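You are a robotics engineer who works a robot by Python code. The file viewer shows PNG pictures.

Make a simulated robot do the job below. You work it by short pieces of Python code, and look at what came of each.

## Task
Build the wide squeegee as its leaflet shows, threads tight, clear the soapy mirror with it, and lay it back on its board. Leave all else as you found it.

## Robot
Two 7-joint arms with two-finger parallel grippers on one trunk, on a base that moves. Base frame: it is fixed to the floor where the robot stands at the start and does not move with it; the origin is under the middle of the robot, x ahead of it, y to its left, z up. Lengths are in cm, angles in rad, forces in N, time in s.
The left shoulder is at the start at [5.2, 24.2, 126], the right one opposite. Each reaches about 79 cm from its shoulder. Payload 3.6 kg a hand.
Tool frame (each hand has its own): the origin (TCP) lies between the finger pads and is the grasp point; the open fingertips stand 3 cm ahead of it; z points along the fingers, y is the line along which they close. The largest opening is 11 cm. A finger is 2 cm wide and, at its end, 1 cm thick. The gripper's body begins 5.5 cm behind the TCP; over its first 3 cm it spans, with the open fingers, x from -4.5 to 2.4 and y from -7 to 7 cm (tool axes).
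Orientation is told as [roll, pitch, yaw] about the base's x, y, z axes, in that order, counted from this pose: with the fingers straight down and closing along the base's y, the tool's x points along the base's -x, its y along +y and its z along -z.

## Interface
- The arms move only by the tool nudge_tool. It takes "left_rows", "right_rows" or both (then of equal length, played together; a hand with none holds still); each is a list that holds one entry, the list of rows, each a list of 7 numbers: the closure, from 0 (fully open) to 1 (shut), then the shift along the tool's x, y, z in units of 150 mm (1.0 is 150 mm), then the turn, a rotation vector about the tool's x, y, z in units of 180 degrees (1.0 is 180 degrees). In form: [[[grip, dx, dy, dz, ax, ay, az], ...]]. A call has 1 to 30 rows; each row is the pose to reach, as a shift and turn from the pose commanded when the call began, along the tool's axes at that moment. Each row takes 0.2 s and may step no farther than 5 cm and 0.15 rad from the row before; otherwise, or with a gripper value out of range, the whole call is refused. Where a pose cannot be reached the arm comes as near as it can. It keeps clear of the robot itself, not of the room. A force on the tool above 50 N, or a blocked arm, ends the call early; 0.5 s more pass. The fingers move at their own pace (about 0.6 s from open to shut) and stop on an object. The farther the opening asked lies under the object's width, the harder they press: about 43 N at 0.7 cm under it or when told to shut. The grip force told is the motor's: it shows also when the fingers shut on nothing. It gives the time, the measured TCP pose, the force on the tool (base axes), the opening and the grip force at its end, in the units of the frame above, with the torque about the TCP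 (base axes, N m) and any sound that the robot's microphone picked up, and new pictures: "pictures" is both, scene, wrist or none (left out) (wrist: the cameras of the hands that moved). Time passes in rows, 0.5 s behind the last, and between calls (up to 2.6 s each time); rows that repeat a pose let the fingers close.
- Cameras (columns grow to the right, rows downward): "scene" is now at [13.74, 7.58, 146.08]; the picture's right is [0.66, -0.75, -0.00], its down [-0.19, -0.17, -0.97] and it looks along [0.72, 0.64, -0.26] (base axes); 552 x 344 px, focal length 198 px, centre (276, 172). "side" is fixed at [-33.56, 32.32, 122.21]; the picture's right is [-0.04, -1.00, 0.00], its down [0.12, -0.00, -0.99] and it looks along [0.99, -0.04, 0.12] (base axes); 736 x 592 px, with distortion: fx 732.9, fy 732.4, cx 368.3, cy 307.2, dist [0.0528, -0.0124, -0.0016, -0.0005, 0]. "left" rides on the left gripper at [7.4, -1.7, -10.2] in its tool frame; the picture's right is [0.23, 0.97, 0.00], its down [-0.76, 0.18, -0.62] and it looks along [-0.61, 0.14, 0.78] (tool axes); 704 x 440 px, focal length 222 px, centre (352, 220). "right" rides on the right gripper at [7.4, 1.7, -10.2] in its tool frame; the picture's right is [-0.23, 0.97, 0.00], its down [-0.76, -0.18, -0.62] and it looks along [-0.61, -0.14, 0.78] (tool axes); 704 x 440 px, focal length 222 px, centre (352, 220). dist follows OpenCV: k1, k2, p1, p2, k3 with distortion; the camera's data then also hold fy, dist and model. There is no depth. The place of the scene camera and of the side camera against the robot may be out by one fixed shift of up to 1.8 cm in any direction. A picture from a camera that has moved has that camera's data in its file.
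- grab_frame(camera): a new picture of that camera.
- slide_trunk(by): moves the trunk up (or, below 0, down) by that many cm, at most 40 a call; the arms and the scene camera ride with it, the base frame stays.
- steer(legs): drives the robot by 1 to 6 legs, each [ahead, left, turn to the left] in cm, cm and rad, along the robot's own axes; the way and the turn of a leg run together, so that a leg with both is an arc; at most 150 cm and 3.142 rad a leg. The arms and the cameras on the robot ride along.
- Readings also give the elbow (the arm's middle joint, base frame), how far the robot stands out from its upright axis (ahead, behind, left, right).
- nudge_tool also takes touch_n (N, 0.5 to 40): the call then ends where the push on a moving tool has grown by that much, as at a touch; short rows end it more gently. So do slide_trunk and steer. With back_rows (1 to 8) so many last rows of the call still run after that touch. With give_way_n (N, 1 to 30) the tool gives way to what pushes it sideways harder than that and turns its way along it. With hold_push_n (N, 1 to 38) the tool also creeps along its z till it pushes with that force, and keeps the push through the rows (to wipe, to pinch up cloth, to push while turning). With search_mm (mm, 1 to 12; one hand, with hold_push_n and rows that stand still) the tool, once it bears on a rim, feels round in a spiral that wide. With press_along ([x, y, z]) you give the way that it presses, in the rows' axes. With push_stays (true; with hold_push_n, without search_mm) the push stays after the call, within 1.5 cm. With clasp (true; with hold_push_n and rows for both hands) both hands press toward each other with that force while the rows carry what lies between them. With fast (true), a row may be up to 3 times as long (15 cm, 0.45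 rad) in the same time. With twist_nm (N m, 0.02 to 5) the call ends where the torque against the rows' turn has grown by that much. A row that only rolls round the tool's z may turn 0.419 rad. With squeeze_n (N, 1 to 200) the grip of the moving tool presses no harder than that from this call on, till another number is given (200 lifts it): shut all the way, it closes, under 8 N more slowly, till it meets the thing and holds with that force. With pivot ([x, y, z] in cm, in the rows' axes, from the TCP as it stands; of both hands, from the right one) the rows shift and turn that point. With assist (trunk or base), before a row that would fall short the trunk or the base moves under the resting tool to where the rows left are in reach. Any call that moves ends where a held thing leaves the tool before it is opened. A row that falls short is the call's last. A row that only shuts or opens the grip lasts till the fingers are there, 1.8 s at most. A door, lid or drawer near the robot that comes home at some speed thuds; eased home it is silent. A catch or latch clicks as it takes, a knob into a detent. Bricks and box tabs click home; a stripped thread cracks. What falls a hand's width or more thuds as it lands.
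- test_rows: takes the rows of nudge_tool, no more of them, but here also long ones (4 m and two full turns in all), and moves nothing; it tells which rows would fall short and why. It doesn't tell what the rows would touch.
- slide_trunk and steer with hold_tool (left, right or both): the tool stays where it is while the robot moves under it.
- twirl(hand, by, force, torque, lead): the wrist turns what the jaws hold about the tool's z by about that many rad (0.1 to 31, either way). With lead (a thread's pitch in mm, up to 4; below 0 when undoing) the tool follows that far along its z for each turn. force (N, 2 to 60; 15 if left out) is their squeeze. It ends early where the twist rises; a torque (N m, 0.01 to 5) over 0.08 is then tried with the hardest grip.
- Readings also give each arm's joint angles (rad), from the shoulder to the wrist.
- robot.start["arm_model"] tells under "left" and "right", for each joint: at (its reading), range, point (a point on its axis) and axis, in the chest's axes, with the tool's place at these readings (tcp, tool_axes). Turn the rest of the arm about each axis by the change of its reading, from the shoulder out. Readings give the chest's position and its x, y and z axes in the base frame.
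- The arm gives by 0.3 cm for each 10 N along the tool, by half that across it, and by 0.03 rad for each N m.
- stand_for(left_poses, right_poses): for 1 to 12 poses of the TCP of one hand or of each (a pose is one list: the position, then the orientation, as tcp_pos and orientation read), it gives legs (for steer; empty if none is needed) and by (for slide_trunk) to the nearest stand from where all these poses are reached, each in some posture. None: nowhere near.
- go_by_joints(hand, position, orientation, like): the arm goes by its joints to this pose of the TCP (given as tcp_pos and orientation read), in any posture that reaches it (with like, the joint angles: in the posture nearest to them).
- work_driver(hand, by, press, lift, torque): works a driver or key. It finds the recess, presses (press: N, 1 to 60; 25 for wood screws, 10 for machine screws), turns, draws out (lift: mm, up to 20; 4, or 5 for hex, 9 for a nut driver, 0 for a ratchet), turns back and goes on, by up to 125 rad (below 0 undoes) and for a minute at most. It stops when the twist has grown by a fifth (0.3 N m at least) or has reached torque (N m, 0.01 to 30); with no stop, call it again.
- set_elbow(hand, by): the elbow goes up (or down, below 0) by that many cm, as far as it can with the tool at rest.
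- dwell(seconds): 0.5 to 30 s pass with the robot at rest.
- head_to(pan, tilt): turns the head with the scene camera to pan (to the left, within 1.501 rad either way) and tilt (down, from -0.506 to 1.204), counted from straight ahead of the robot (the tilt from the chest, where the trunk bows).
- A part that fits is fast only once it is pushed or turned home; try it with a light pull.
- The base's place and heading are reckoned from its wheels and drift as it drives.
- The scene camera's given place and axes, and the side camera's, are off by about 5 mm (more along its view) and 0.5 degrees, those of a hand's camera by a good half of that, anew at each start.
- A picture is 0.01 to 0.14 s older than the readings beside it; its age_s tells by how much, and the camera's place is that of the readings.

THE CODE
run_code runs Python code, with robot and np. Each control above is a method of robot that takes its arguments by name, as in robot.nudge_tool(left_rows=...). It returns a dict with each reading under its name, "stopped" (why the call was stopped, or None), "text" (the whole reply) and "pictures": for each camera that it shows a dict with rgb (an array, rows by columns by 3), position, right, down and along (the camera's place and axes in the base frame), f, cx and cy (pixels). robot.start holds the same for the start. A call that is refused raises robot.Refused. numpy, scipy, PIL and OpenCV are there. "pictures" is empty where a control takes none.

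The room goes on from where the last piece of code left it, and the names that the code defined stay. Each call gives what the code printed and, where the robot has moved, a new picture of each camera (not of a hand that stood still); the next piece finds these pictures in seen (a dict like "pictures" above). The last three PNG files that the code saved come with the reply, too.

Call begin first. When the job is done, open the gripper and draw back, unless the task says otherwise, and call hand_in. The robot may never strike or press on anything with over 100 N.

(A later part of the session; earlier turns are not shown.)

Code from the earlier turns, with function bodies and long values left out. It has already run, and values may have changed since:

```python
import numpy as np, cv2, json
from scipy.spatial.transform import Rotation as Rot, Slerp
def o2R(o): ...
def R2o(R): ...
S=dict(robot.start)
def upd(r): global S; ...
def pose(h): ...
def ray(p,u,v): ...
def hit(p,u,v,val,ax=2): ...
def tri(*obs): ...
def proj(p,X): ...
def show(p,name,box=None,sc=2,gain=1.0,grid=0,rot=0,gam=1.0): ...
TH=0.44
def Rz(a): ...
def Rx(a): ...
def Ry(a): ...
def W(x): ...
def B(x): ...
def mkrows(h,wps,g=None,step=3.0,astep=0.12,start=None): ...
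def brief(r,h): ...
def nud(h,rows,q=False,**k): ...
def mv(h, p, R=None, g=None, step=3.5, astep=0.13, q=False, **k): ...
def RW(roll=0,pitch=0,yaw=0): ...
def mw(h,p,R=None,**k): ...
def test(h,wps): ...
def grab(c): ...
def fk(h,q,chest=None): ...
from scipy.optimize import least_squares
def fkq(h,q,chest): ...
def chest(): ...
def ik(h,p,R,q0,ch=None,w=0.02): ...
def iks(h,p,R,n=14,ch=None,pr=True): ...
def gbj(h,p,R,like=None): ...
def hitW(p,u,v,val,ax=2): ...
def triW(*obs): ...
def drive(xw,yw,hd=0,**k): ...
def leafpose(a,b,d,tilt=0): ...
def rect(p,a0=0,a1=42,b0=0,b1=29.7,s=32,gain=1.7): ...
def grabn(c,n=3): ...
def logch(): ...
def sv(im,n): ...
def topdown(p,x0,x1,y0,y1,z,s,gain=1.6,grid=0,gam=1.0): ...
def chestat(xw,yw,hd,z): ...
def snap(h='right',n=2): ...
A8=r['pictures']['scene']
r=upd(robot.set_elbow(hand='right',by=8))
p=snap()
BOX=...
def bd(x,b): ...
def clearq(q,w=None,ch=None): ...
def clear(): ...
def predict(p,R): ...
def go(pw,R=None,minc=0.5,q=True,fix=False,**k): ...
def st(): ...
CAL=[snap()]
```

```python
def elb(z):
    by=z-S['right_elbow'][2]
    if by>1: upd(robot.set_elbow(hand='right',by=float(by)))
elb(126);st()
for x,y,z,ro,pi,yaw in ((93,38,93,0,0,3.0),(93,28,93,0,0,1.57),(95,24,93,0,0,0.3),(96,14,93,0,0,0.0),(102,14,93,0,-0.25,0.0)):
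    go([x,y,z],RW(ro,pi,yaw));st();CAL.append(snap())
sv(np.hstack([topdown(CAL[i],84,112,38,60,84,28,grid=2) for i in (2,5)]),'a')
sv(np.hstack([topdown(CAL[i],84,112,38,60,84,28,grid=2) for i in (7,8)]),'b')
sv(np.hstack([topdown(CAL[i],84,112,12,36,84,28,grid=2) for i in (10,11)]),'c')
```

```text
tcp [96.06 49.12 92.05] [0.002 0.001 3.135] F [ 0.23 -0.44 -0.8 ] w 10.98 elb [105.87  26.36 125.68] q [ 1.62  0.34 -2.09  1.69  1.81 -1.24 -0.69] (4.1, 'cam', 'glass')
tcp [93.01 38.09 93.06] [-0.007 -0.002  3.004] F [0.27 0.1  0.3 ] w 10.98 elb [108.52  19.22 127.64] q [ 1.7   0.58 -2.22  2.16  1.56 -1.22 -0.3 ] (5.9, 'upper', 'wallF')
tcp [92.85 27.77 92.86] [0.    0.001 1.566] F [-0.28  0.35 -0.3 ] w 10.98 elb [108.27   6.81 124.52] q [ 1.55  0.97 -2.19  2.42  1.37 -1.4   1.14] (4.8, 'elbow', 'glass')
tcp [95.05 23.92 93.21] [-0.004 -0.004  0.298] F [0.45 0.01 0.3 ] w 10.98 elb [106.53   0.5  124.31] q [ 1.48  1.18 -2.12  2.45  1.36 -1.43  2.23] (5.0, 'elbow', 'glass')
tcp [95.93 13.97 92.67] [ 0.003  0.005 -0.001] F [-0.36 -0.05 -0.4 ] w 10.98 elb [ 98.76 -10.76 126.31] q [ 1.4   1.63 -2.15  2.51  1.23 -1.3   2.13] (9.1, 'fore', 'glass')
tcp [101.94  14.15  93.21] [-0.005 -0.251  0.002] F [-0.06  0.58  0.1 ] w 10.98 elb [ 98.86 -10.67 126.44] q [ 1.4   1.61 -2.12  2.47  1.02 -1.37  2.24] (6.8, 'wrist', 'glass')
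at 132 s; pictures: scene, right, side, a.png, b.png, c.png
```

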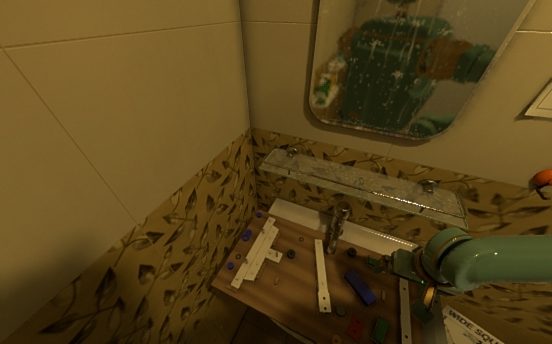

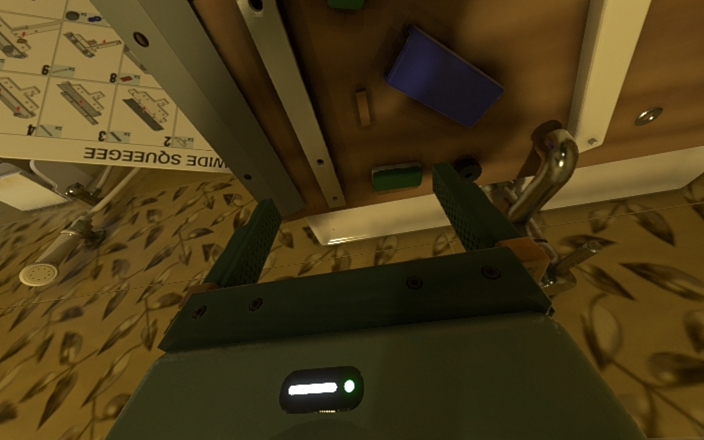

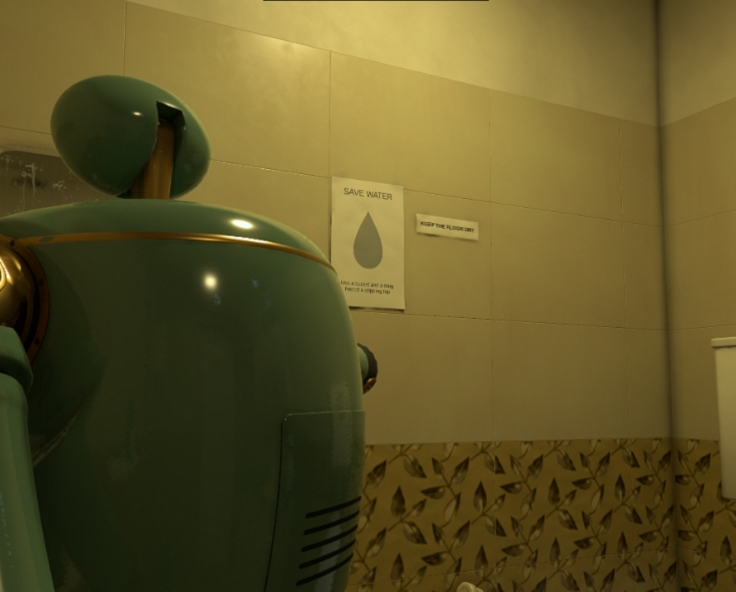

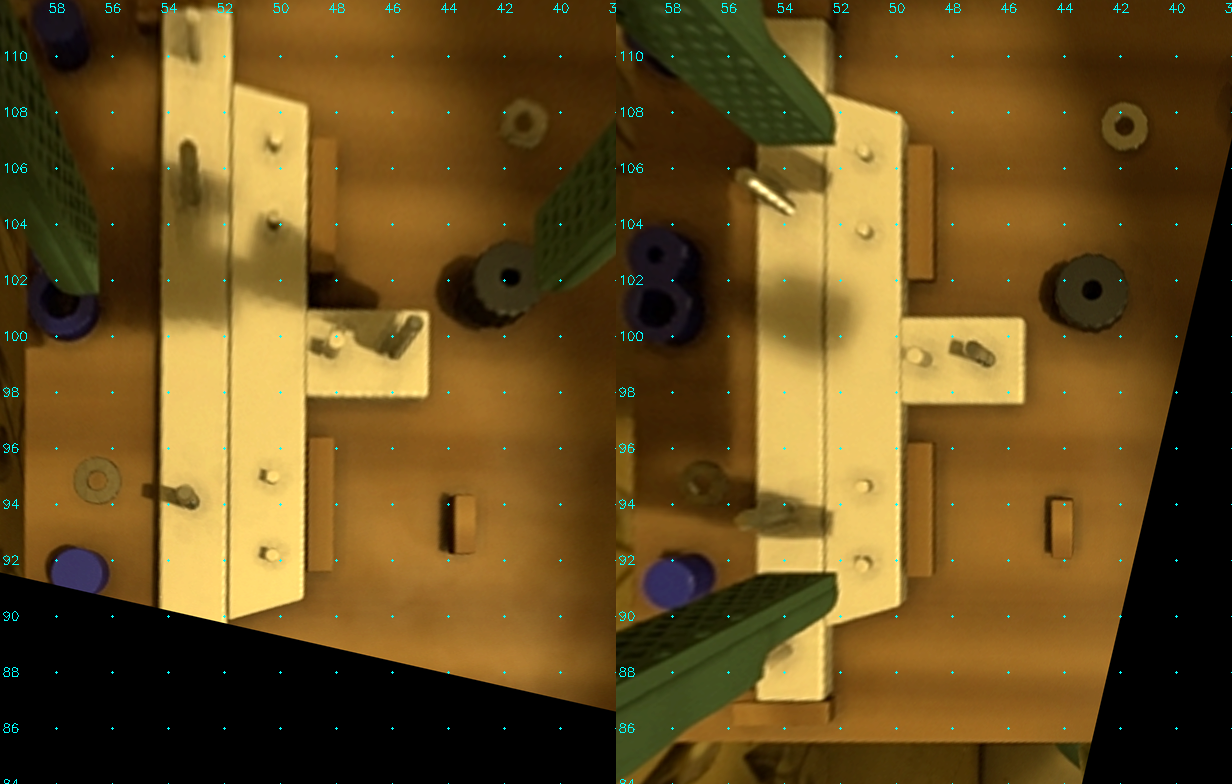

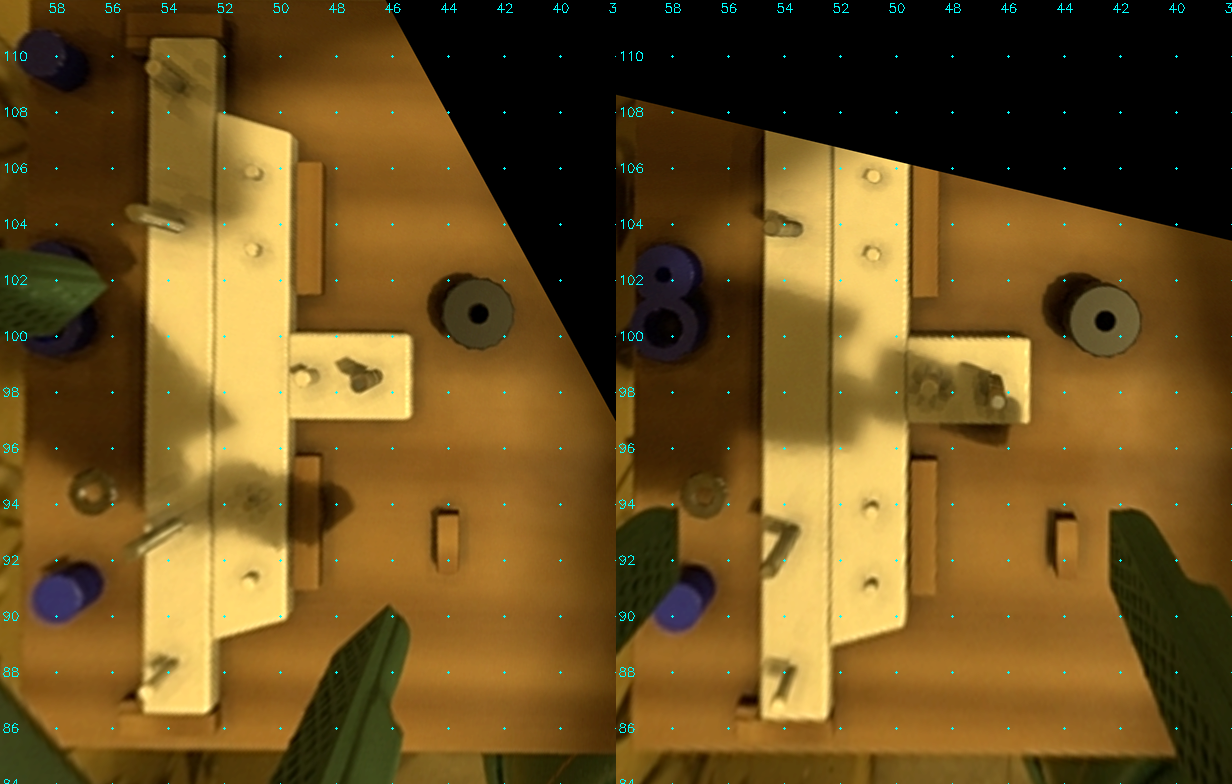

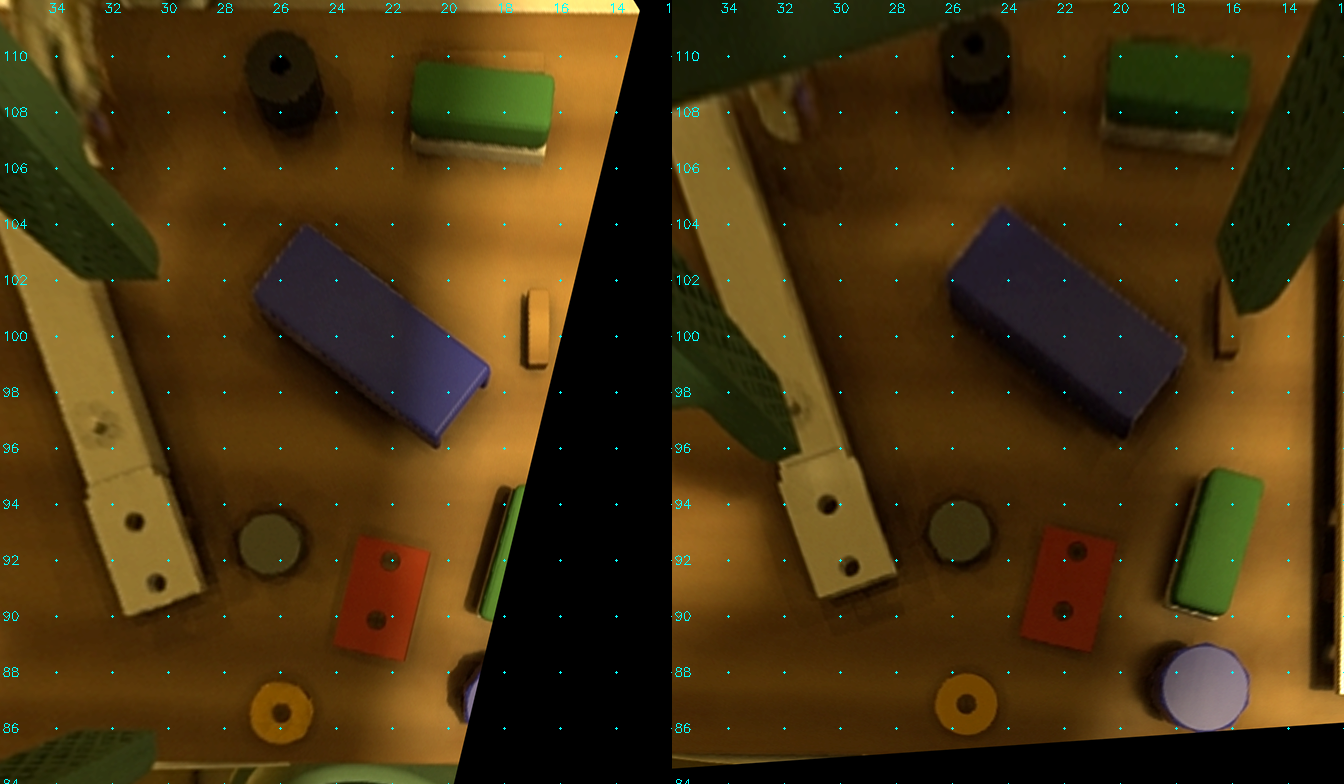

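```python
# nominal camera in tool frame, from the pictures' own data
def camT(p):
    C=np.c_[p['right'],p['down'],p['along']];return p['R'].T@(p['position']-p['tcp']),p['R'].T@C
ts=np.array([camT(p)[0] for p in CAL]);print(ts.mean(0),ts.std(0))
Rc0=Rot.from_matrix([camT(p)[1] for p in CAL]);print((Rc0*Rc0.mean().inv()).as_rotvec().std(0));Rc0=Rc0.mean().as_matrix();tc0=ts.mean(0)
HE=np.zeros(7)
def cal(p,he=None,dp=None):
    he=HE if he is None else he
    C=np.c_[p['right'],p['down'],p['along']];C=Rot.from_matrix(C).as_matrix()
    pos=p['position']+C@he[:3];C=C@Rot.from_rotvec(he[3:6]).as_matrix()
    if dp is not None:
        D=Rot.from_rotvec(dp[3:]).as_matrix();pos=p['tcp']+D@(pos-p['tcp'])+dp[:3];C=D@C
    q=dict(p);q.update(position=pos,right=C[:,0],down=C[:,1],along=C[:,2],f=p['f']*(1+he[6]),cx=p['cx']-.5,cy=p['cy']-.5);return q
def patch(p,X,half,s=30): return topdown(p,X[0]-half,X[0]+half,X[1]-half,X[1]+half,X[2],s,gain=1)
def feat(im):
    g=np.log(im.astype('f4').mean(2)+12);g=cv2.GaussianBlur(g,(0,0),1.2);return g-cv2.GaussianBlur(g,(0,0),8)
MASK=np.zeros((440,704),np.uint8)
cv2.fillPoly(MASK,[np.array([(60,440),(155,345),(180,285),(235,222),(262,193),(286,205),(268,268),(455,245),(426,160),(455,157),(505,222),(550,236),(560,312),(665,440)])],1)
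def vis(p,X,m=8):
    d=(B(X)-p['position'])@p['along']
    if d<3: return False
    u,v=proj(p,B(X));return m<u<704-m and m<v<440-m and not MASK[int(v)-m:int(v)+m,int(u)-m:int(u)+m].any()
def match(pr,Xr,p,X,half=0.55,srch=0.9,s=30):
    t=feat(patch(pr,Xr,half+.4,s))[12:-12,12:-12];im=feat(patch(p,X,half+srch+.4,s))[12:-12,12:-12]
    c=cv2.matchTemplate(im,t,cv2.TM_CCOEFF_NORMED);_,mx,_,(j,i)=cv2.minMaxLoc(c)
    if not(0<i<c.shape[0]-1 and 0<j<c.shape[1]-1): return None,0
    di=(c[i+1,j]-c[i-1,j])/2/(2*c[i,j]-c[i+1,j]-c[i-1,j]);dj=(c[i,j+1]-c[i,j-1])/2/(2*c[i,j]-c[i,j+1]-c[i,j-1])
    Y=np.array(X)-np.array([(i+di-(c.shape[0]-1)/2)/s,(j+dj-(c.shape[1]-1)/2)/s,0]);return proj(p,B(Y)),mx
seeds=[(5,100.65,45.45,84.3),(5,97.65,45.45,84.3),(5,107.9,49.75,84.3),(5,90.5,49.8,84.3),(5,101.65,43.0,84.8),(5,107.5,41.85,83.4),(5,106.55,51.1,84.6),(5,103.75,51.1,84.6),(5,94.65,51.1,84.6),(5,91.9,51.15,84.6),
 (2,94.85,56.55,83.4),(7,86.55,52.45,84.3),(7,86.55,54.85,84.3),(7,110.6,52.25,84.3),(7,110.6,54.65,84.3),(8,102.2,58.35,84),(5,102.0,48.7,83.7),(5,96.2,48.7,83.7),(5,106.8,48.7,83.7),(5,91.45,48.7,83.7),
 (10,93.4,31.2,84.8),(10,91.2,30.45,84.8),(10,92.0,22.05,83.4),(10,89.85,22.55,83.4),(10,86.55,25.95,83.4),(10,92.9,23.15,83.4),(10,92.4,20.65,83.4),(10,88.45,21.6,83.4),(10,88.95,24.1,83.4),(10,109.7,26.0,84.8),(10,90.05,31.5,84.8)]
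REF=[];PTS=[]
for i,x,y,z in seeds:
    uv=proj(CAL[i],B([x,y,84]))-.0;REF.append((i,uv));PTS.append(hitW(cal(CAL[i]),*uv,z))
PTS=np.array(PTS,float);DP=np.zeros((len(CAL),6))
def ba(srch,thr=0.75,sp=0.05,sr=0.002,fitf=False):
    global HE,PTS,DP,OBS
    cs=[cal(p,HE,d) for p,d in zip(CAL,DP)];OBS=[]
    for k,(i,uv) in enumerate(REF):
        o,d=ray(cs[i],*uv);o=Rz(-TH)@o;d=Rz(-TH)@d;Xr=o+d*(PTS[k][2]-o[2])/d[2];OBS.append((k,i,uv))
        for j,c in enumerate(cs):
            if j!=i and vis(c,PTS[k]) and np.linalg.norm(B(PTS[k])-c['position'])<32:
                u,m=match(cs[i],Xr,c,PTS[k],srch=srch)
                if m>thr: OBS.append((k,j,u))
    n=len(CAL);P0_=PTS.copy();kk=np.array([o[0] for o in OBS]);jj=np.array([o[1] for o in OBS]);uv=np.array([o[2] for o in OBS])
    def f(x):
        he=x[:7];dp=x[7:7+6*n].reshape(n,6);X=x[7+6*n:].reshape(-1,3)
        cs=[cal(p,he,d) for p,d in zip(CAL,dp)];pos=np.array([c['position'] for c in cs]);C=np.array([[c['right'],c['down'],c['along']] for c in cs])
        v=np.einsum('nij,nj->ni',C[jj],(X@Rz(TH).T)[kk]-pos[jj]);e=cs[0]['f']*v[:,:2]/v[:,2:]+[cs[0]['cx'],cs[0]['cy']]-uv
        e=e/0.35;nr=np.linalg.norm(e,axis=1,keepdims=True)+1e-9;e=e*np.sqrt(4*np.log1p(nr**2/4))/nr
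        return np.r_[e.ravel(),(dp/([sp]*3+[sr]*3)).ravel(),he/([.4]*3+[.008]*3+[0.01 if fitf else 1e-5]),((X-P0_)/2).ravel()]
    s=least_squares(f,np.r_[HE,DP.ravel(),PTS.ravel()],x_scale=np.r_[[.1]*3,[.003]*4,np.tile([.1]*3+[.003]*3,n),[.1]*PTS.size],max_nfev=40)
    HE=s.x[:7];DP=s.x[7:7+6*n].reshape(n,6);PTS=s.x[7+6*n:].reshape(-1,3)
    e=np.linalg.norm(s.fun[:2*len(OBS)].reshape(-1,2),axis=1)*.35
    print('obs',len(OBS),'med px',np.median(e).round(2),'HE',HE.round(4),'dp rms',DP[:,:3].std(0),DP[:,3:].std(0).round(4));return s
ba(1.0,sp=.1,sr=.003);ba(0.5);s=ba(0.3,fitf=True)
print(np.sqrt(np.diag(np.linalg.inv(s.jac.T@s.jac)))[:7].round(4))
for k in range(len(PTS)): print(k,PTS[k].round(2),sum(o[0]==k for o in OBS))
print(DP.round(4))
```

```text
[  7.362   1.705 -10.286] [0.121 0.099 0.092]
[0.001 0.001 0.002]
obs 136 med px 0.14 HE [ 0.174 -0.23  -0.667  0.006 -0.006  0.     0.   ] dp rms [0.067 0.059 0.054] [0.001 0.001 0.002]
obs 140 med px 0.16 HE [ 0.178 -0.238 -0.677  0.007 -0.006  0.001 -0.   ] dp rms [0.058 0.053 0.044] [0.001 0.001 0.001]
obs 139 med px 0.16 HE [ 0.172 -0.236 -0.657  0.007 -0.006  0.001 -0.001] dp rms [0.058 0.053 0.044] [0.001 0.001 0.001]
[0.031 0.097 0.113 0.002 0.001 0.001 0.003]
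0 [100.36  44.87  83.89] 7
1 [97.3  44.88 83.85] 11
2 [107.83  49.23  83.88] 6
3 [89.99 49.42 83.82] 7
4 [101.11  42.32  84.77] 8
5 [107.74  41.07  83.26] 4
6 [106.7   50.81  83.42] 2
7 [103.45  50.49  84.17] 3
8 [94.23 50.84 83.55] 1
9 [91.51 50.63 84.17] 3
10 [94.32 57.13 83.39] 1
11 [86.41 52.26 83.79] 5
12 [86.43 54.69 83.79] 5
13 [111.41  52.12  83.75] 3
14 [111.38  54.57  83.79] 2
15 [102.76  58.32  83.85] 4
16 [101.82  48.25  83.66] 6
17 [95.83 48.25 83.74] 8
18 [106.82  48.19  83.65] 5
19 [90.94 48.31 83.73] 6
20 [93.17 30.42 84.71] 7
21 [90.99 29.7  84.7 ] 7
22 [91.83 21.52 83.52] 3
23 [89.58 22.06 83.53] 3
24 [86.1  25.69 83.35] 3
25 [92.8  22.69 83.28] 2
26 [92.26 20.04 83.36] 2
27 [88.07 21.01 83.47] 4
28 [88.64 23.67 83.42] 3
29 [109.13  25.21  84.84] 1
30 [89.92 30.72 84.72] 7
[[ 0.02  -0.039 -0.031 -0.001 -0.001  0.001]
 [-0.004 -0.001 -0.011 -0.001  0.     0.002]
 [-0.061  0.005 -0.06   0.002  0.001 -0.001]
 [ 0.017 -0.007 -0.005 -0.     0.    -0.001]
 [ 0.005  0.057  0.066  0.001 -0.001  0.   ]
 [-0.072 -0.024 -0.052 -0.001  0.002 -0.004]
 [ 0.07   0.06  -0.004  0.001 -0.001 -0.   ]
 [ 0.025  0.1    0.098  0.002 -0.001  0.001]
 [-0.073 -0.085 -0.043 -0.001  0.001 -0.001]
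 [ 0.137 -0.094 -0.012 -0.002 -0.001 -0.001]
 [ 0.038  0.058  0.052  0.001 -0.    -0.   ]
 [-0.024  0.006  0.024  0.001  0.     0.002]
 [-0.077 -0.035 -0.023 -0.001  0.001  0.001]
 [-0.    -0.     0.    -0.    -0.     0.   ]]
at 132 s; pictures: none, as the robot has not moved
```

```python
r=robot.grab_frame(camera='right');print([k for k in r.keys()]);print(r['text'][:300])
def rep(r):
    p=r['pictures'].get('right');t=np.array(r['right_tcp_pos']);R=o2R(r['right_orientation'])
    print(r['t'],W(t),np.round(R2o(Rz(-TH)@R),4), (R.T@(p['position']-t)).round(2) if p else '')
elb(127)
r=go([96,22,94],RW(0,0,0.3),pictures='wrist');rep(r)
for i in range(3):
    r=robot.grab_frame(camera='right')
    if 'right_tcp_pos' in r: rep(r)
    else: print(W(r['pictures']['right']['position']))
r=upd(robot.dwell(seconds=1));rep(r)
for i in range(3):
    r=nud('right',[[0,0,0,0,0,0,0]],q=True,pictures='wrist');rep(r)
for d in (0.05,0.05,0.05,0.05,-0.05,-0.05,-0.05,-0.05):
    r=nud('right',[[0,0,d/15,0,0,0,0]]*2,q=True,pictures='wrist');rep(r)
```

```text
['stopped', 'text', 'taken', 'pictures']
taken
133.4 [96.06 22.14 94.2 ] [-0.003 -0.001  0.302] [  7.49   1.65 -10.18]
[ 88.4   21.51 104.37]
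[ 88.4   21.51 104.37]
[ 88.4   21.51 104.37]
134.4 [96.09 22.09 94.18] [ 0.001 -0.     0.301] 
134.6 [96.09 22.09 94.18] [ 0.001 -0.     0.301] [  7.34   1.71 -10.47]
134.9 [96.09 22.09 94.18] [ 0.001 -0.     0.301] [  7.34   1.71 -10.47]
135.2 [96.09 22.09 94.18] [ 0.001 -0.     0.301] [  7.34   1.71 -10.47]
135.7 [96.11 22.11 94.  ] [ 0.001 -0.     0.301] [  7.39   1.84 -10.35]
136.2 [96.1  22.11 94.01] [ 0.001 -0.     0.301] [  7.39   1.84 -10.34]
136.7 [96.08 22.12 94.13] [-0.001 -0.001  0.299] [  7.34   1.69 -10.27]
137.2 [96.06 22.29 94.16] [-0.001 -0.001  0.299] [  7.37   1.49 -10.08]
138.1 [96.09 22.15 93.95] [-0.    -0.001  0.303] [  7.28   1.74 -10.39]
138.6 [96.15 22.05 94.09] [-0.    -0.001  0.303] [  7.34   1.86 -10.29]
139.1 [96.16 22.04 94.06] [-0.    -0.001  0.303] [  7.34   1.86 -10.29]
139.8 [96.2 22.  94. ] [-0.    -0.001  0.3  ] [  7.27   1.76 -10.25]
at 140 s; pictures: scene, right, side
```

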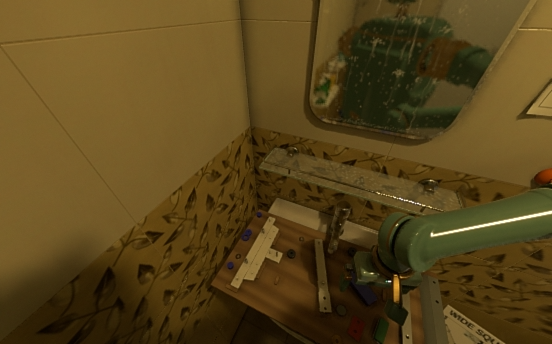

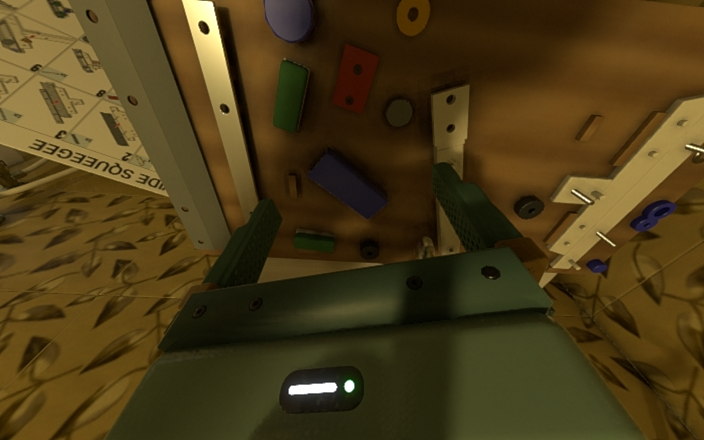

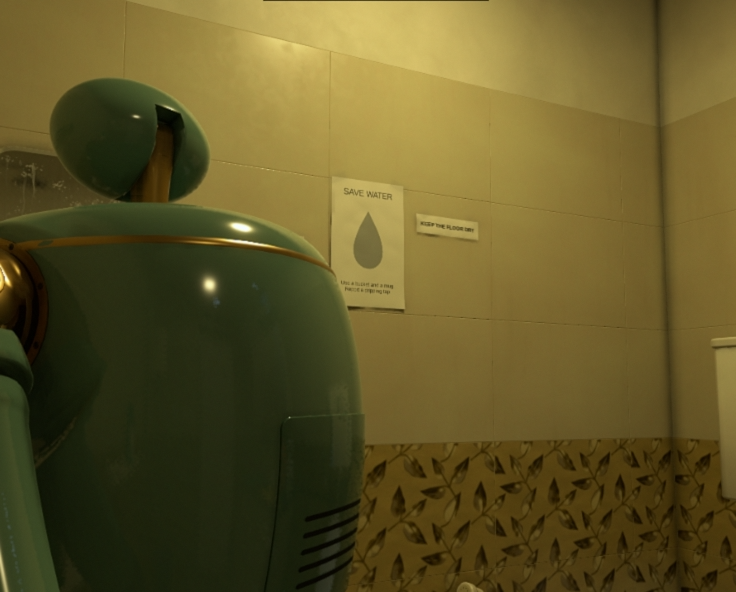

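```python
CS=[cal(p,HE,d) for p,d in zip(CAL,DP)]
def circ(X,r,n=24): return [np.array(X)+[r*np.cos(a),r*np.sin(a),0] for a in np.linspace(0,2*np.pi,n)]
def crop(c,X,half=24,sc=6,curves=(),gain=1.6,gam=1.0):
    u,v=proj(c,B(X));M=np.array([[sc,0,-(u-half)*sc],[0,sc,-(v-half)*sc]])
    im=cv2.warpAffine(c['rgb'],M,(2*half*sc,2*half*sc),flags=cv2.INTER_CUBIC).astype(float)
    im=np.clip(255*(im*gain/255)**gam,0,255).astype(np.uint8)
    for cv_,col in curves:
        P=np.array([M@np.r_[proj(c,B(x)),1] for x in cv_])
        for x in P: cv2.circle(im,(int(round(x[0])),int(round(x[1]))),1,col,-1)
    return im
def pinc(x,y,z0,z1,r): return [(circ([x,y,z0],r,12),(255,0,0)),(circ([x,y,z1],r,12),(0,255,255))]
PIN={'pn':[88.5,53.45,83.85,85.3,.2],'sn':[93.6,53.42,83.85,86.0,.25],'sf':[104.2,53.38,83.85,86.0,.25],'pf':[109.3,53.35,83.85,85.3,.2],'sk':[98.83,46.2,83.85,86.0,.25],'pk':[98.85,48.4,83.85,84.8,.25]}
def mont(names,views,n='a'):
    rows=[]
    for k in names:
        x,y,z0,z1,r=PIN[k];X=[x,y,(z0+z1)/2];ims=[]
        for j in views[k]:
            im=crop(CS[j],X,22,6,pinc(x,y,z0,z1,r));cv2.putText(im,'%s %d'%(k,j),(3,14),0,.5,(255,255,255),1);ims.append(im)
        rows.append(np.hstack(ims))
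    sv(np.vstack(rows),n)
VW={'pn':[0,1,6,7,8],'sn':[1,2,4,5,7],'sf':[2,4,5,7,8],'pf':[2,3,4,6,7],'sk':[1,2,5,7,8],'pk':[1,2,5,7,8]}
mont(['pn','sn','sf'],VW,'a');mont(['pf','sk','pk'],VW,'b')
```

```text
at 140 s; pictures: a.png, b.png
```

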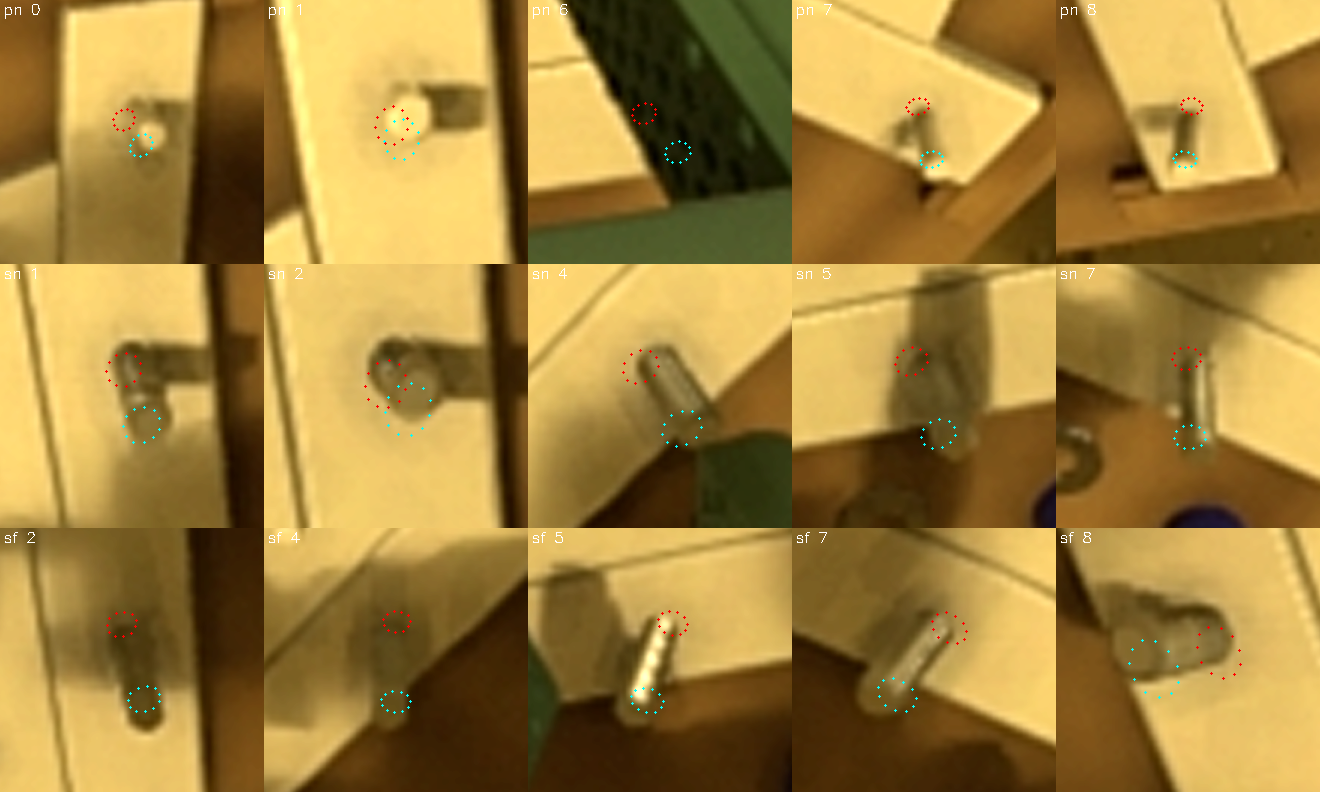

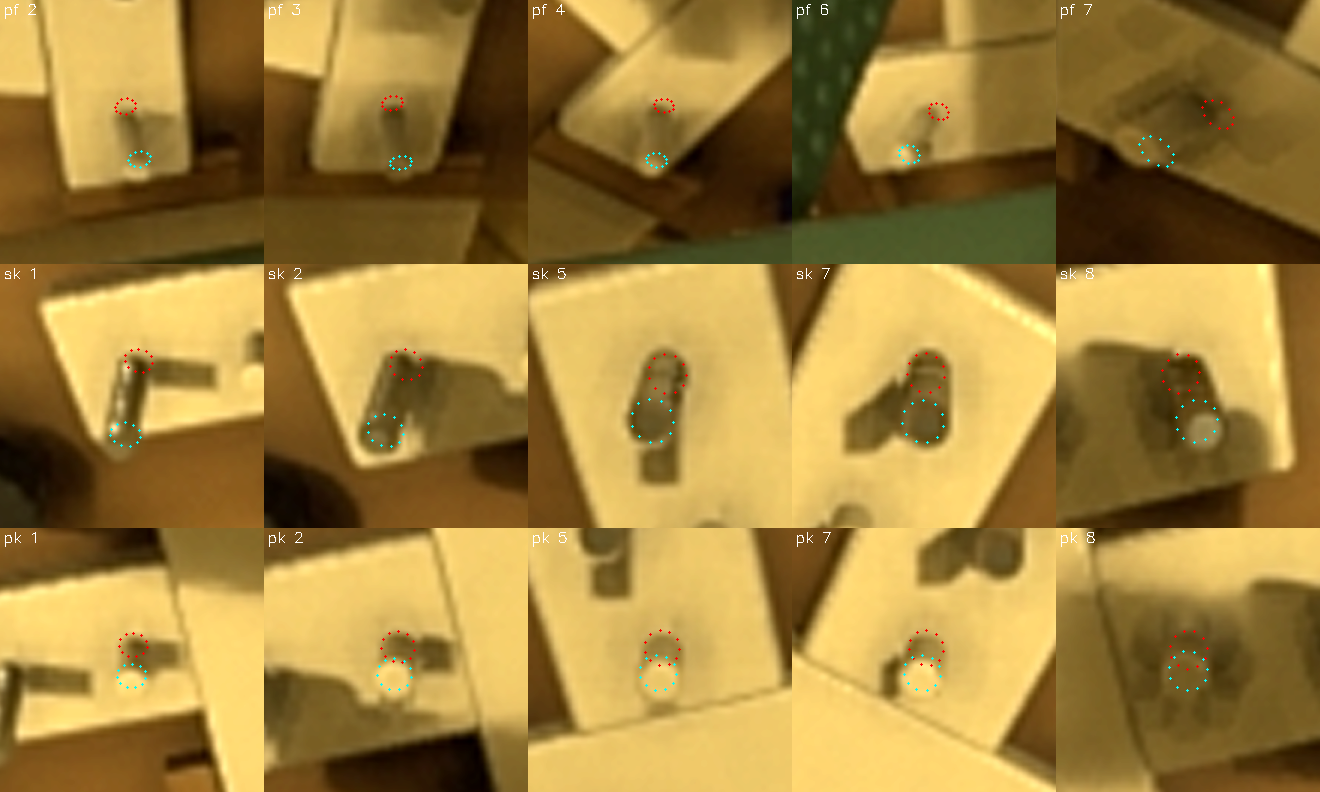

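```python
def uvm(c,X,a,b,half=22,sc=6):
    u,v=proj(c,B(X));return (c,u-half+a/sc,v-half+b/sc)
picks={'pn':{0:(150,136),1:(143,117),7:(140,169),8:(128,168)},'sn':{1:(147,155),2:(150,132),5:(161,176),7:(142,183)},
'sf':{2:(146,186),4:(128,184),5:(106,181),7:(87,169),8:(83,119)},'pf':{2:(137,170),3:(135,171),4:(125,168),6:(113,156),7:(89,150)},
'sk':{1:(118,181),2:(115,172),5:(123,160),7:(132,159),8:(146,165)},'pk':{1:(131,155),2:(130,153),5:(131,153),7:(129,152)}}
for k,d in picks.items():
    x,y,z0,z1,r=PIN[k];X,e=triW(*[uvm(CS[j],[x,y,(z0+z1)/2],*ab) for j,ab in d.items()]);print(k,X,e);PIN[k]=[X[0],X[1],z0,X[2],r]
r=upd(robot.slide_trunk(by=5));st()
NV=[]
for x,y,z,ro,pi,yaw in ((94,8,94,0,0,0.0),(101,7,93,0,0,0.0),(98,9,93,0,0,1.0),(97,8,93,0,0,2.2)):
    go([x,y,z],RW(ro,pi,yaw));st();NV.append(snap())
sv(np.hstack([topdown(cal(p),84,114,1,15,84,26,grid=2) for p in NV]),'a')
```

```text
pn [88.33 53.57 85.33] [0.03, 0.04, 0.06, 0.05]
sn [93.45 53.47 86.15] [0.03, 0.02, 0.03, 0.03]
sf [104.38  53.4   86.14] [0.03, 0.05, 0.01, 0.03, 0.03]
pf [109.3   53.28  85.51] [0.04, 0.02, 0.03, 0.05, 0.03]
sk [98.81 46.15 86.26] [0.04, 0.04, 0.02, 0.03, 0.01]
pk [98.84 48.41 85.05] [0.01, 0.01, 0.02, 0.01]
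tcp [96.11 22.02 98.96] [-0.002 -0.002  0.302] F [ 0.34 -1.16 -0.8 ] w 10.98 elb [103.14  -4.89 126.67] q [ 0.96  1.32 -1.52  2.44  1.46 -1.58  2.08] (7.5, 'body', 'glass')
tcp [93.99  8.04 94.25] [-0.001  0.005 -0.002] F [0.26 0.32 0.  ] w 10.98 elb [ 97.37 -12.4  133.43] q [ 0.68  1.69 -1.71  2.44  0.93 -1.02  2.08] (11.5, 'wrist', 'glass')
tcp [101.06   6.97  92.89] [ 0.004 -0.002  0.001] F [-0.45 -0.01  0.1 ] w 10.98 elb [ 97.3  -12.11 133.57] q [ 0.7   1.69 -1.61  2.21  1.18 -0.91  1.75] (4.5, 'wrist', 'glass')
tcp [98.01  9.01 92.83] [-0.001  0.     1.005] F [0.21 0.45 0.7 ] w 10.98 elb [ 98.23 -11.49 132.02] q [ 0.62  1.64 -1.57  2.31  1.08 -1.    0.95] (6.9, 'body', 'glass')
tcp [96.98  7.97 93.12] [ 0.    -0.002  2.199] F [-0.72  0.34 -0.2 ] w 10.98 elb [ 97.9  -11.59 133.24] q [ 0.52  1.67 -1.51  2.33  1.02 -0.95 -0.23] (8.3, 'body', 'glass')
at 148 s; pictures: scene, right, left, side, a.png
```

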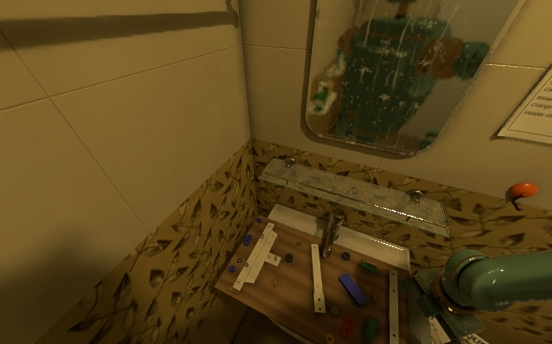

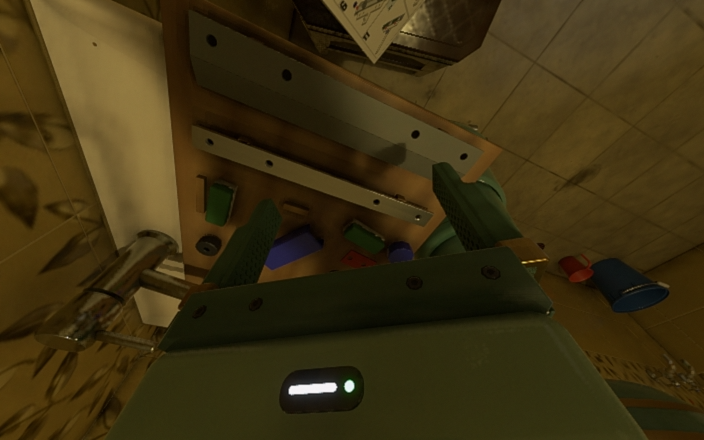

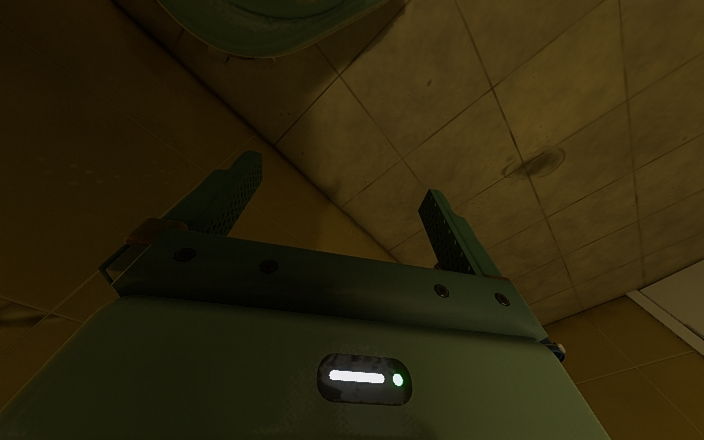

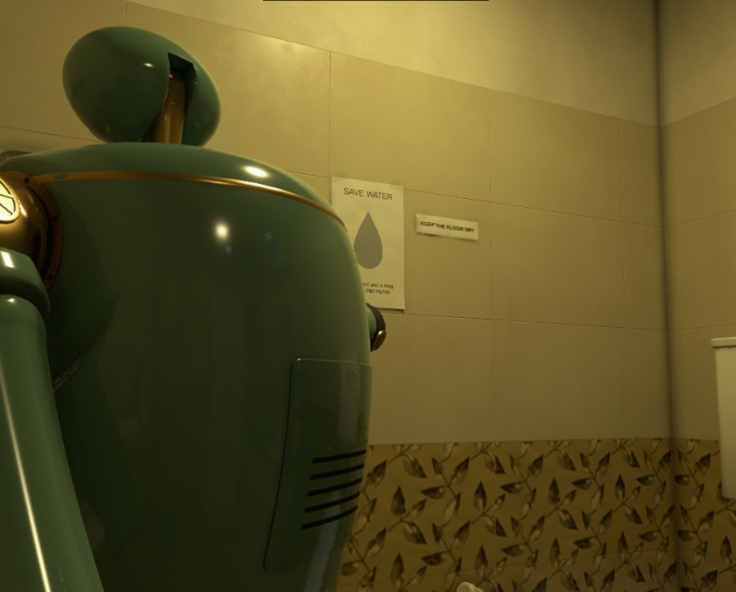

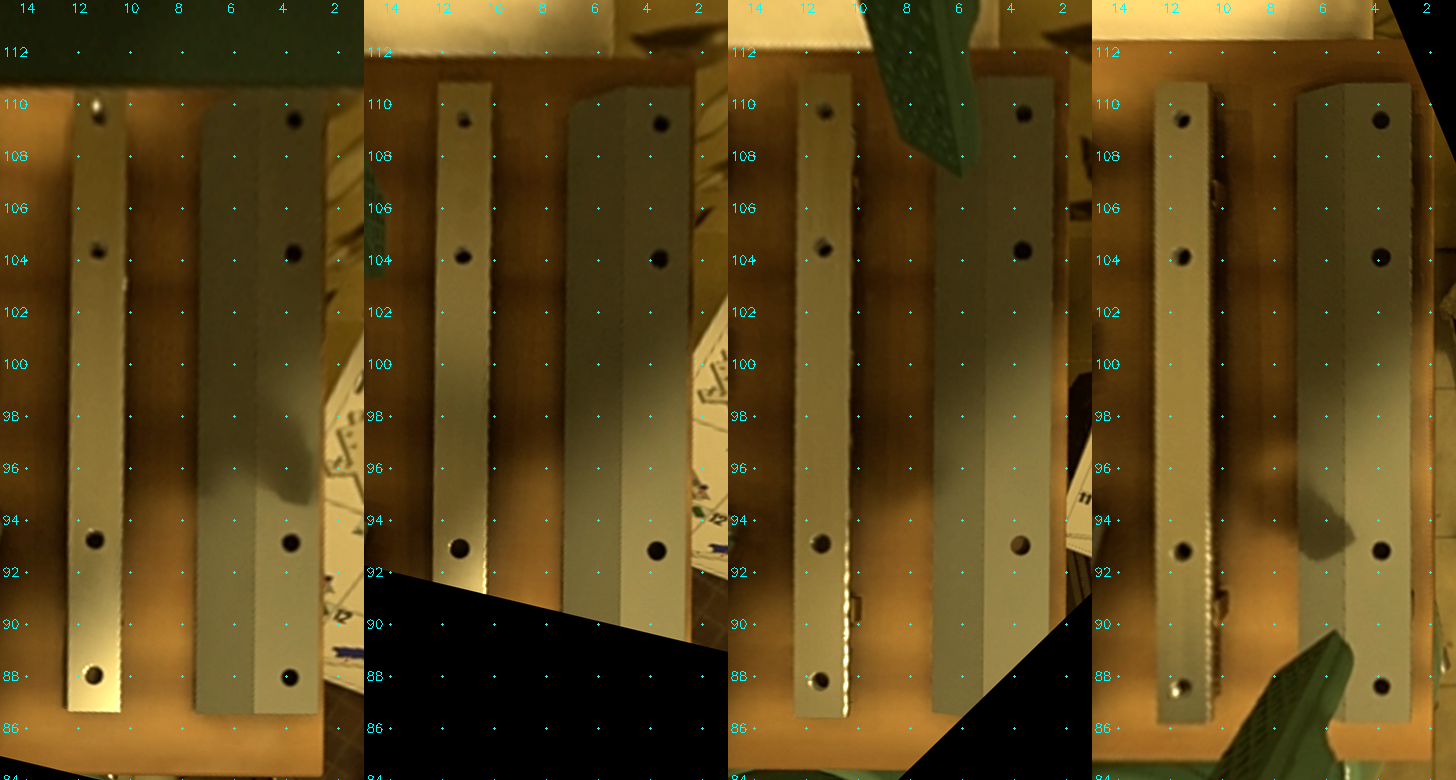

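```python
def addviews(vs):
    global CAL,DP
    n0=len(CAL);CAL+=vs;DP=np.vstack([DP,np.zeros((len(vs),6))]);return n0
def addpt(i,x,y,zr,z):
    global PTS
    c=cal(CAL[i],HE,DP[i]);uv=proj(c,B([x,y,zr]));REF.append((i,uv));PTS=np.vstack([PTS,hitW(c,*uv,z)]);return len(PTS)-1
def blob(c,X,r=0.3,dark=True,s=40,half=None):
    half=half or r*2.2;im=patch(c,X,half,s).astype(float).mean(2);n=im.shape[0]
    yy,xx=np.mgrid[:n,:n];cx=cy=(n-1)/2
    for it in range(4):
        d=np.hypot(xx-cx,yy-cy)/s;bg=np.median(im[(d>r*1.4)&(d<r*2)]);fg=np.median(im[d<r*.6])
        w=np.clip(((im-bg)/(fg-bg+1e-9)-.25)/.5,0,1)*(d<r*1.6);cx,cy=(w*xx).sum()/w.sum(),(w*yy).sum()/w.sum()
    return np.array([X[0]-(cy-(n-1)/2)/s,X[1]-(cx-(n-1)/2)/s,X[2]]),np.sqrt(w.sum()/np.pi)/s
n0=addviews(NV)
c=cal(CAL[n0]);ids=[]
for x,y in ((87.9,3.85),(93.1,3.8),(104.2,3.7),(109.4,3.7),(88.0,11.4),(93.2,11.35),(104.3,11.2)):
    X,rr=blob(c,[x,y,84]);print(X,rr);ids.append(addpt(n0,X[0],X[1],84,84.4))
X,rr=blob(cal(CAL[n0+1]),[109.4,11.15,84]);ids.append(addpt(n0+1,X[0],X[1],84,84.4))
ba(0.6,sp=.07,sr=.002);s=ba(0.3,sp=.07,sr=.002)
for k in ids+[0,1,20,21,22,23,24]: print(k,PTS[k].round(2),sum(o[0]==k for o in OBS))
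CS=[cal(p,HE,d) for p,d in zip(CAL,DP)]
sv(np.hstack([crop(CS[n0+3],[109,6,84],60,6,gam=.8),crop(CS[n0],[88,7,84],60,6,gam=.8)]),'a')
```

```text
[87.923  3.832 84.   ] 0.3265134954440276
[93.099  3.791 84.   ] 0.3422766706884726
[104.229   3.689  84.   ] 0.33685635101803924
[109.358   3.66   84.   ] 0.30405278176294886
[88.002 11.361 84.   ] 0.3475026869882719
[93.201 11.327 84.   ] 0.3425888851438722
[104.291  11.206  84.   ] 0.26767946282531235
obs 190 med px 0.16 HE [ 0.157 -0.285 -0.672  0.004 -0.005 -0.    -0.   ] dp rms [0.069 0.06  0.062] [0.001 0.001 0.002]
obs 189 med px 0.17 HE [ 0.157 -0.276 -0.675  0.004 -0.005 -0.    -0.   ] dp rms [0.069 0.059 0.064] [0.001 0.001 0.002]
31 [87.81  3.92 84.59] 2
32 [92.92  3.8  84.4 ] 5
33 [103.93   3.74  84.47] 5
34 [109.04   3.74  84.46] 4
35 [87.88 11.29 84.53] 4
36 [92.97 11.25 84.53] 6
37 [103.99  11.18  84.44] 6
38 [109.07  11.15  84.51] 4
0 [100.36  44.88  83.89] 7
1 [97.3  44.9  83.86] 11
20 [93.2  30.43 84.7 ] 8
21 [91.03 29.71 84.68] 8
22 [91.9  21.52 83.41] 4
23 [89.62 22.06 83.44] 5
24 [86.14 25.69 83.33] 4
at 148 s; pictures: a.png
```

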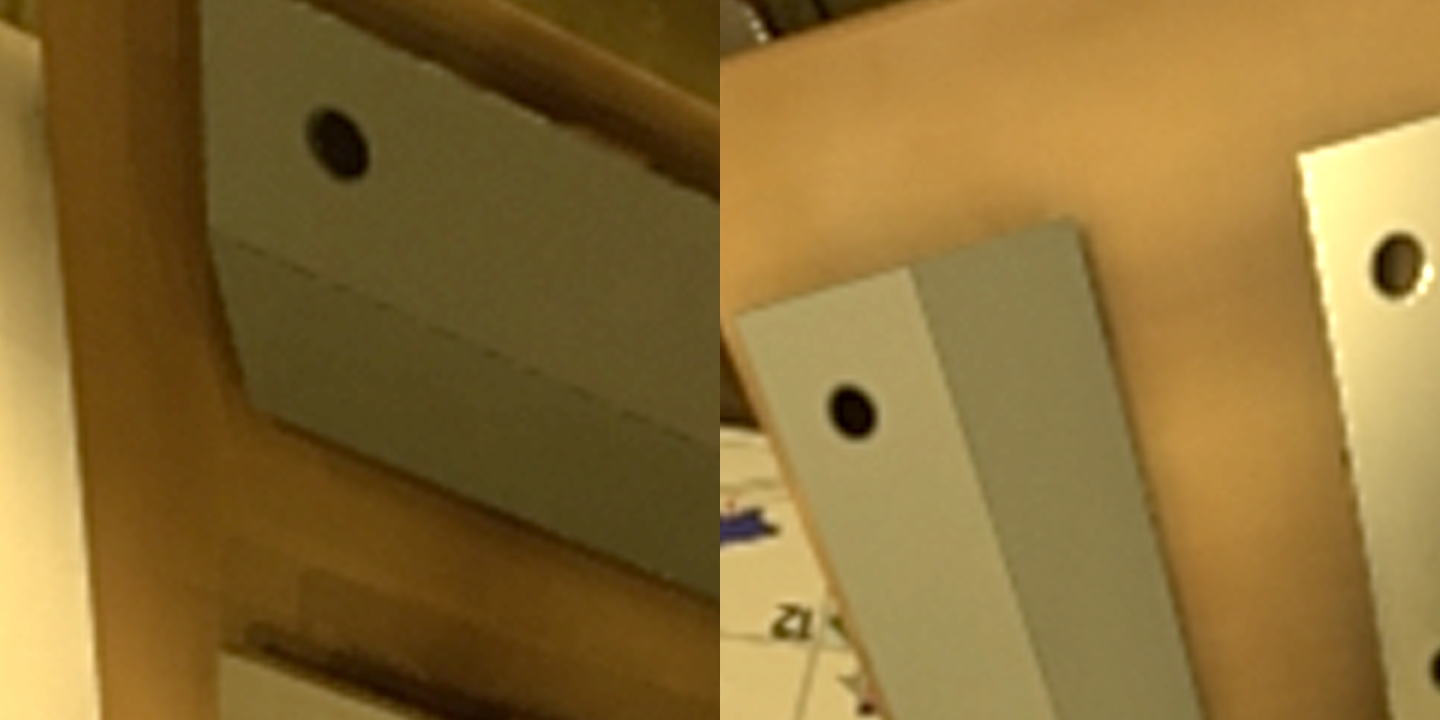

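```python
sv(np.hstack([topdown(CS[i],85,113,51,61,83.3,30,grid=1,gam=.75) for i in (1,2,3,7,8)]),'a')
print([W(CS[i]['position']) for i in (1,2,3,7,8)])
c0,c1,c2,c3=CS[n0:n0+4]
def tdp(c,x,y,z): return (c,*proj(c,B([x,y,z])))
N=[cal(p) for p in NV]
print('lip far',triW((c3,*uvm(c3,[109,6,84],250,402,60)[1:]),(c1,*proj(N[1],B([109.9,7.15,84])))))
print('lip near',hitW(*uvm(c0,[88,7,84],355,218,60),83.7),'fold',hitW(*uvm(c0,[88,7,84],188,266,60),84.55),'back',hitW(*uvm(c0,[88,7,84],17,317,60),84.55))
```

```text
[array([ 86.29,  52.21, 103.37]), array([ 90.97,  51.65, 102.84]), array([ 90.75,  48.78, 100.33]), array([100.83,  41.75, 102.58]), array([103.95,  47.01, 102.66])]
lip far (array([110.51,   7.16,  83.53]), [0.03, 0.03])
lip near [86.51  7.39 83.7 ] fold [86.48  5.28 84.55] back [86.48  2.92 84.55]
at 148 s; pictures: a.png
```

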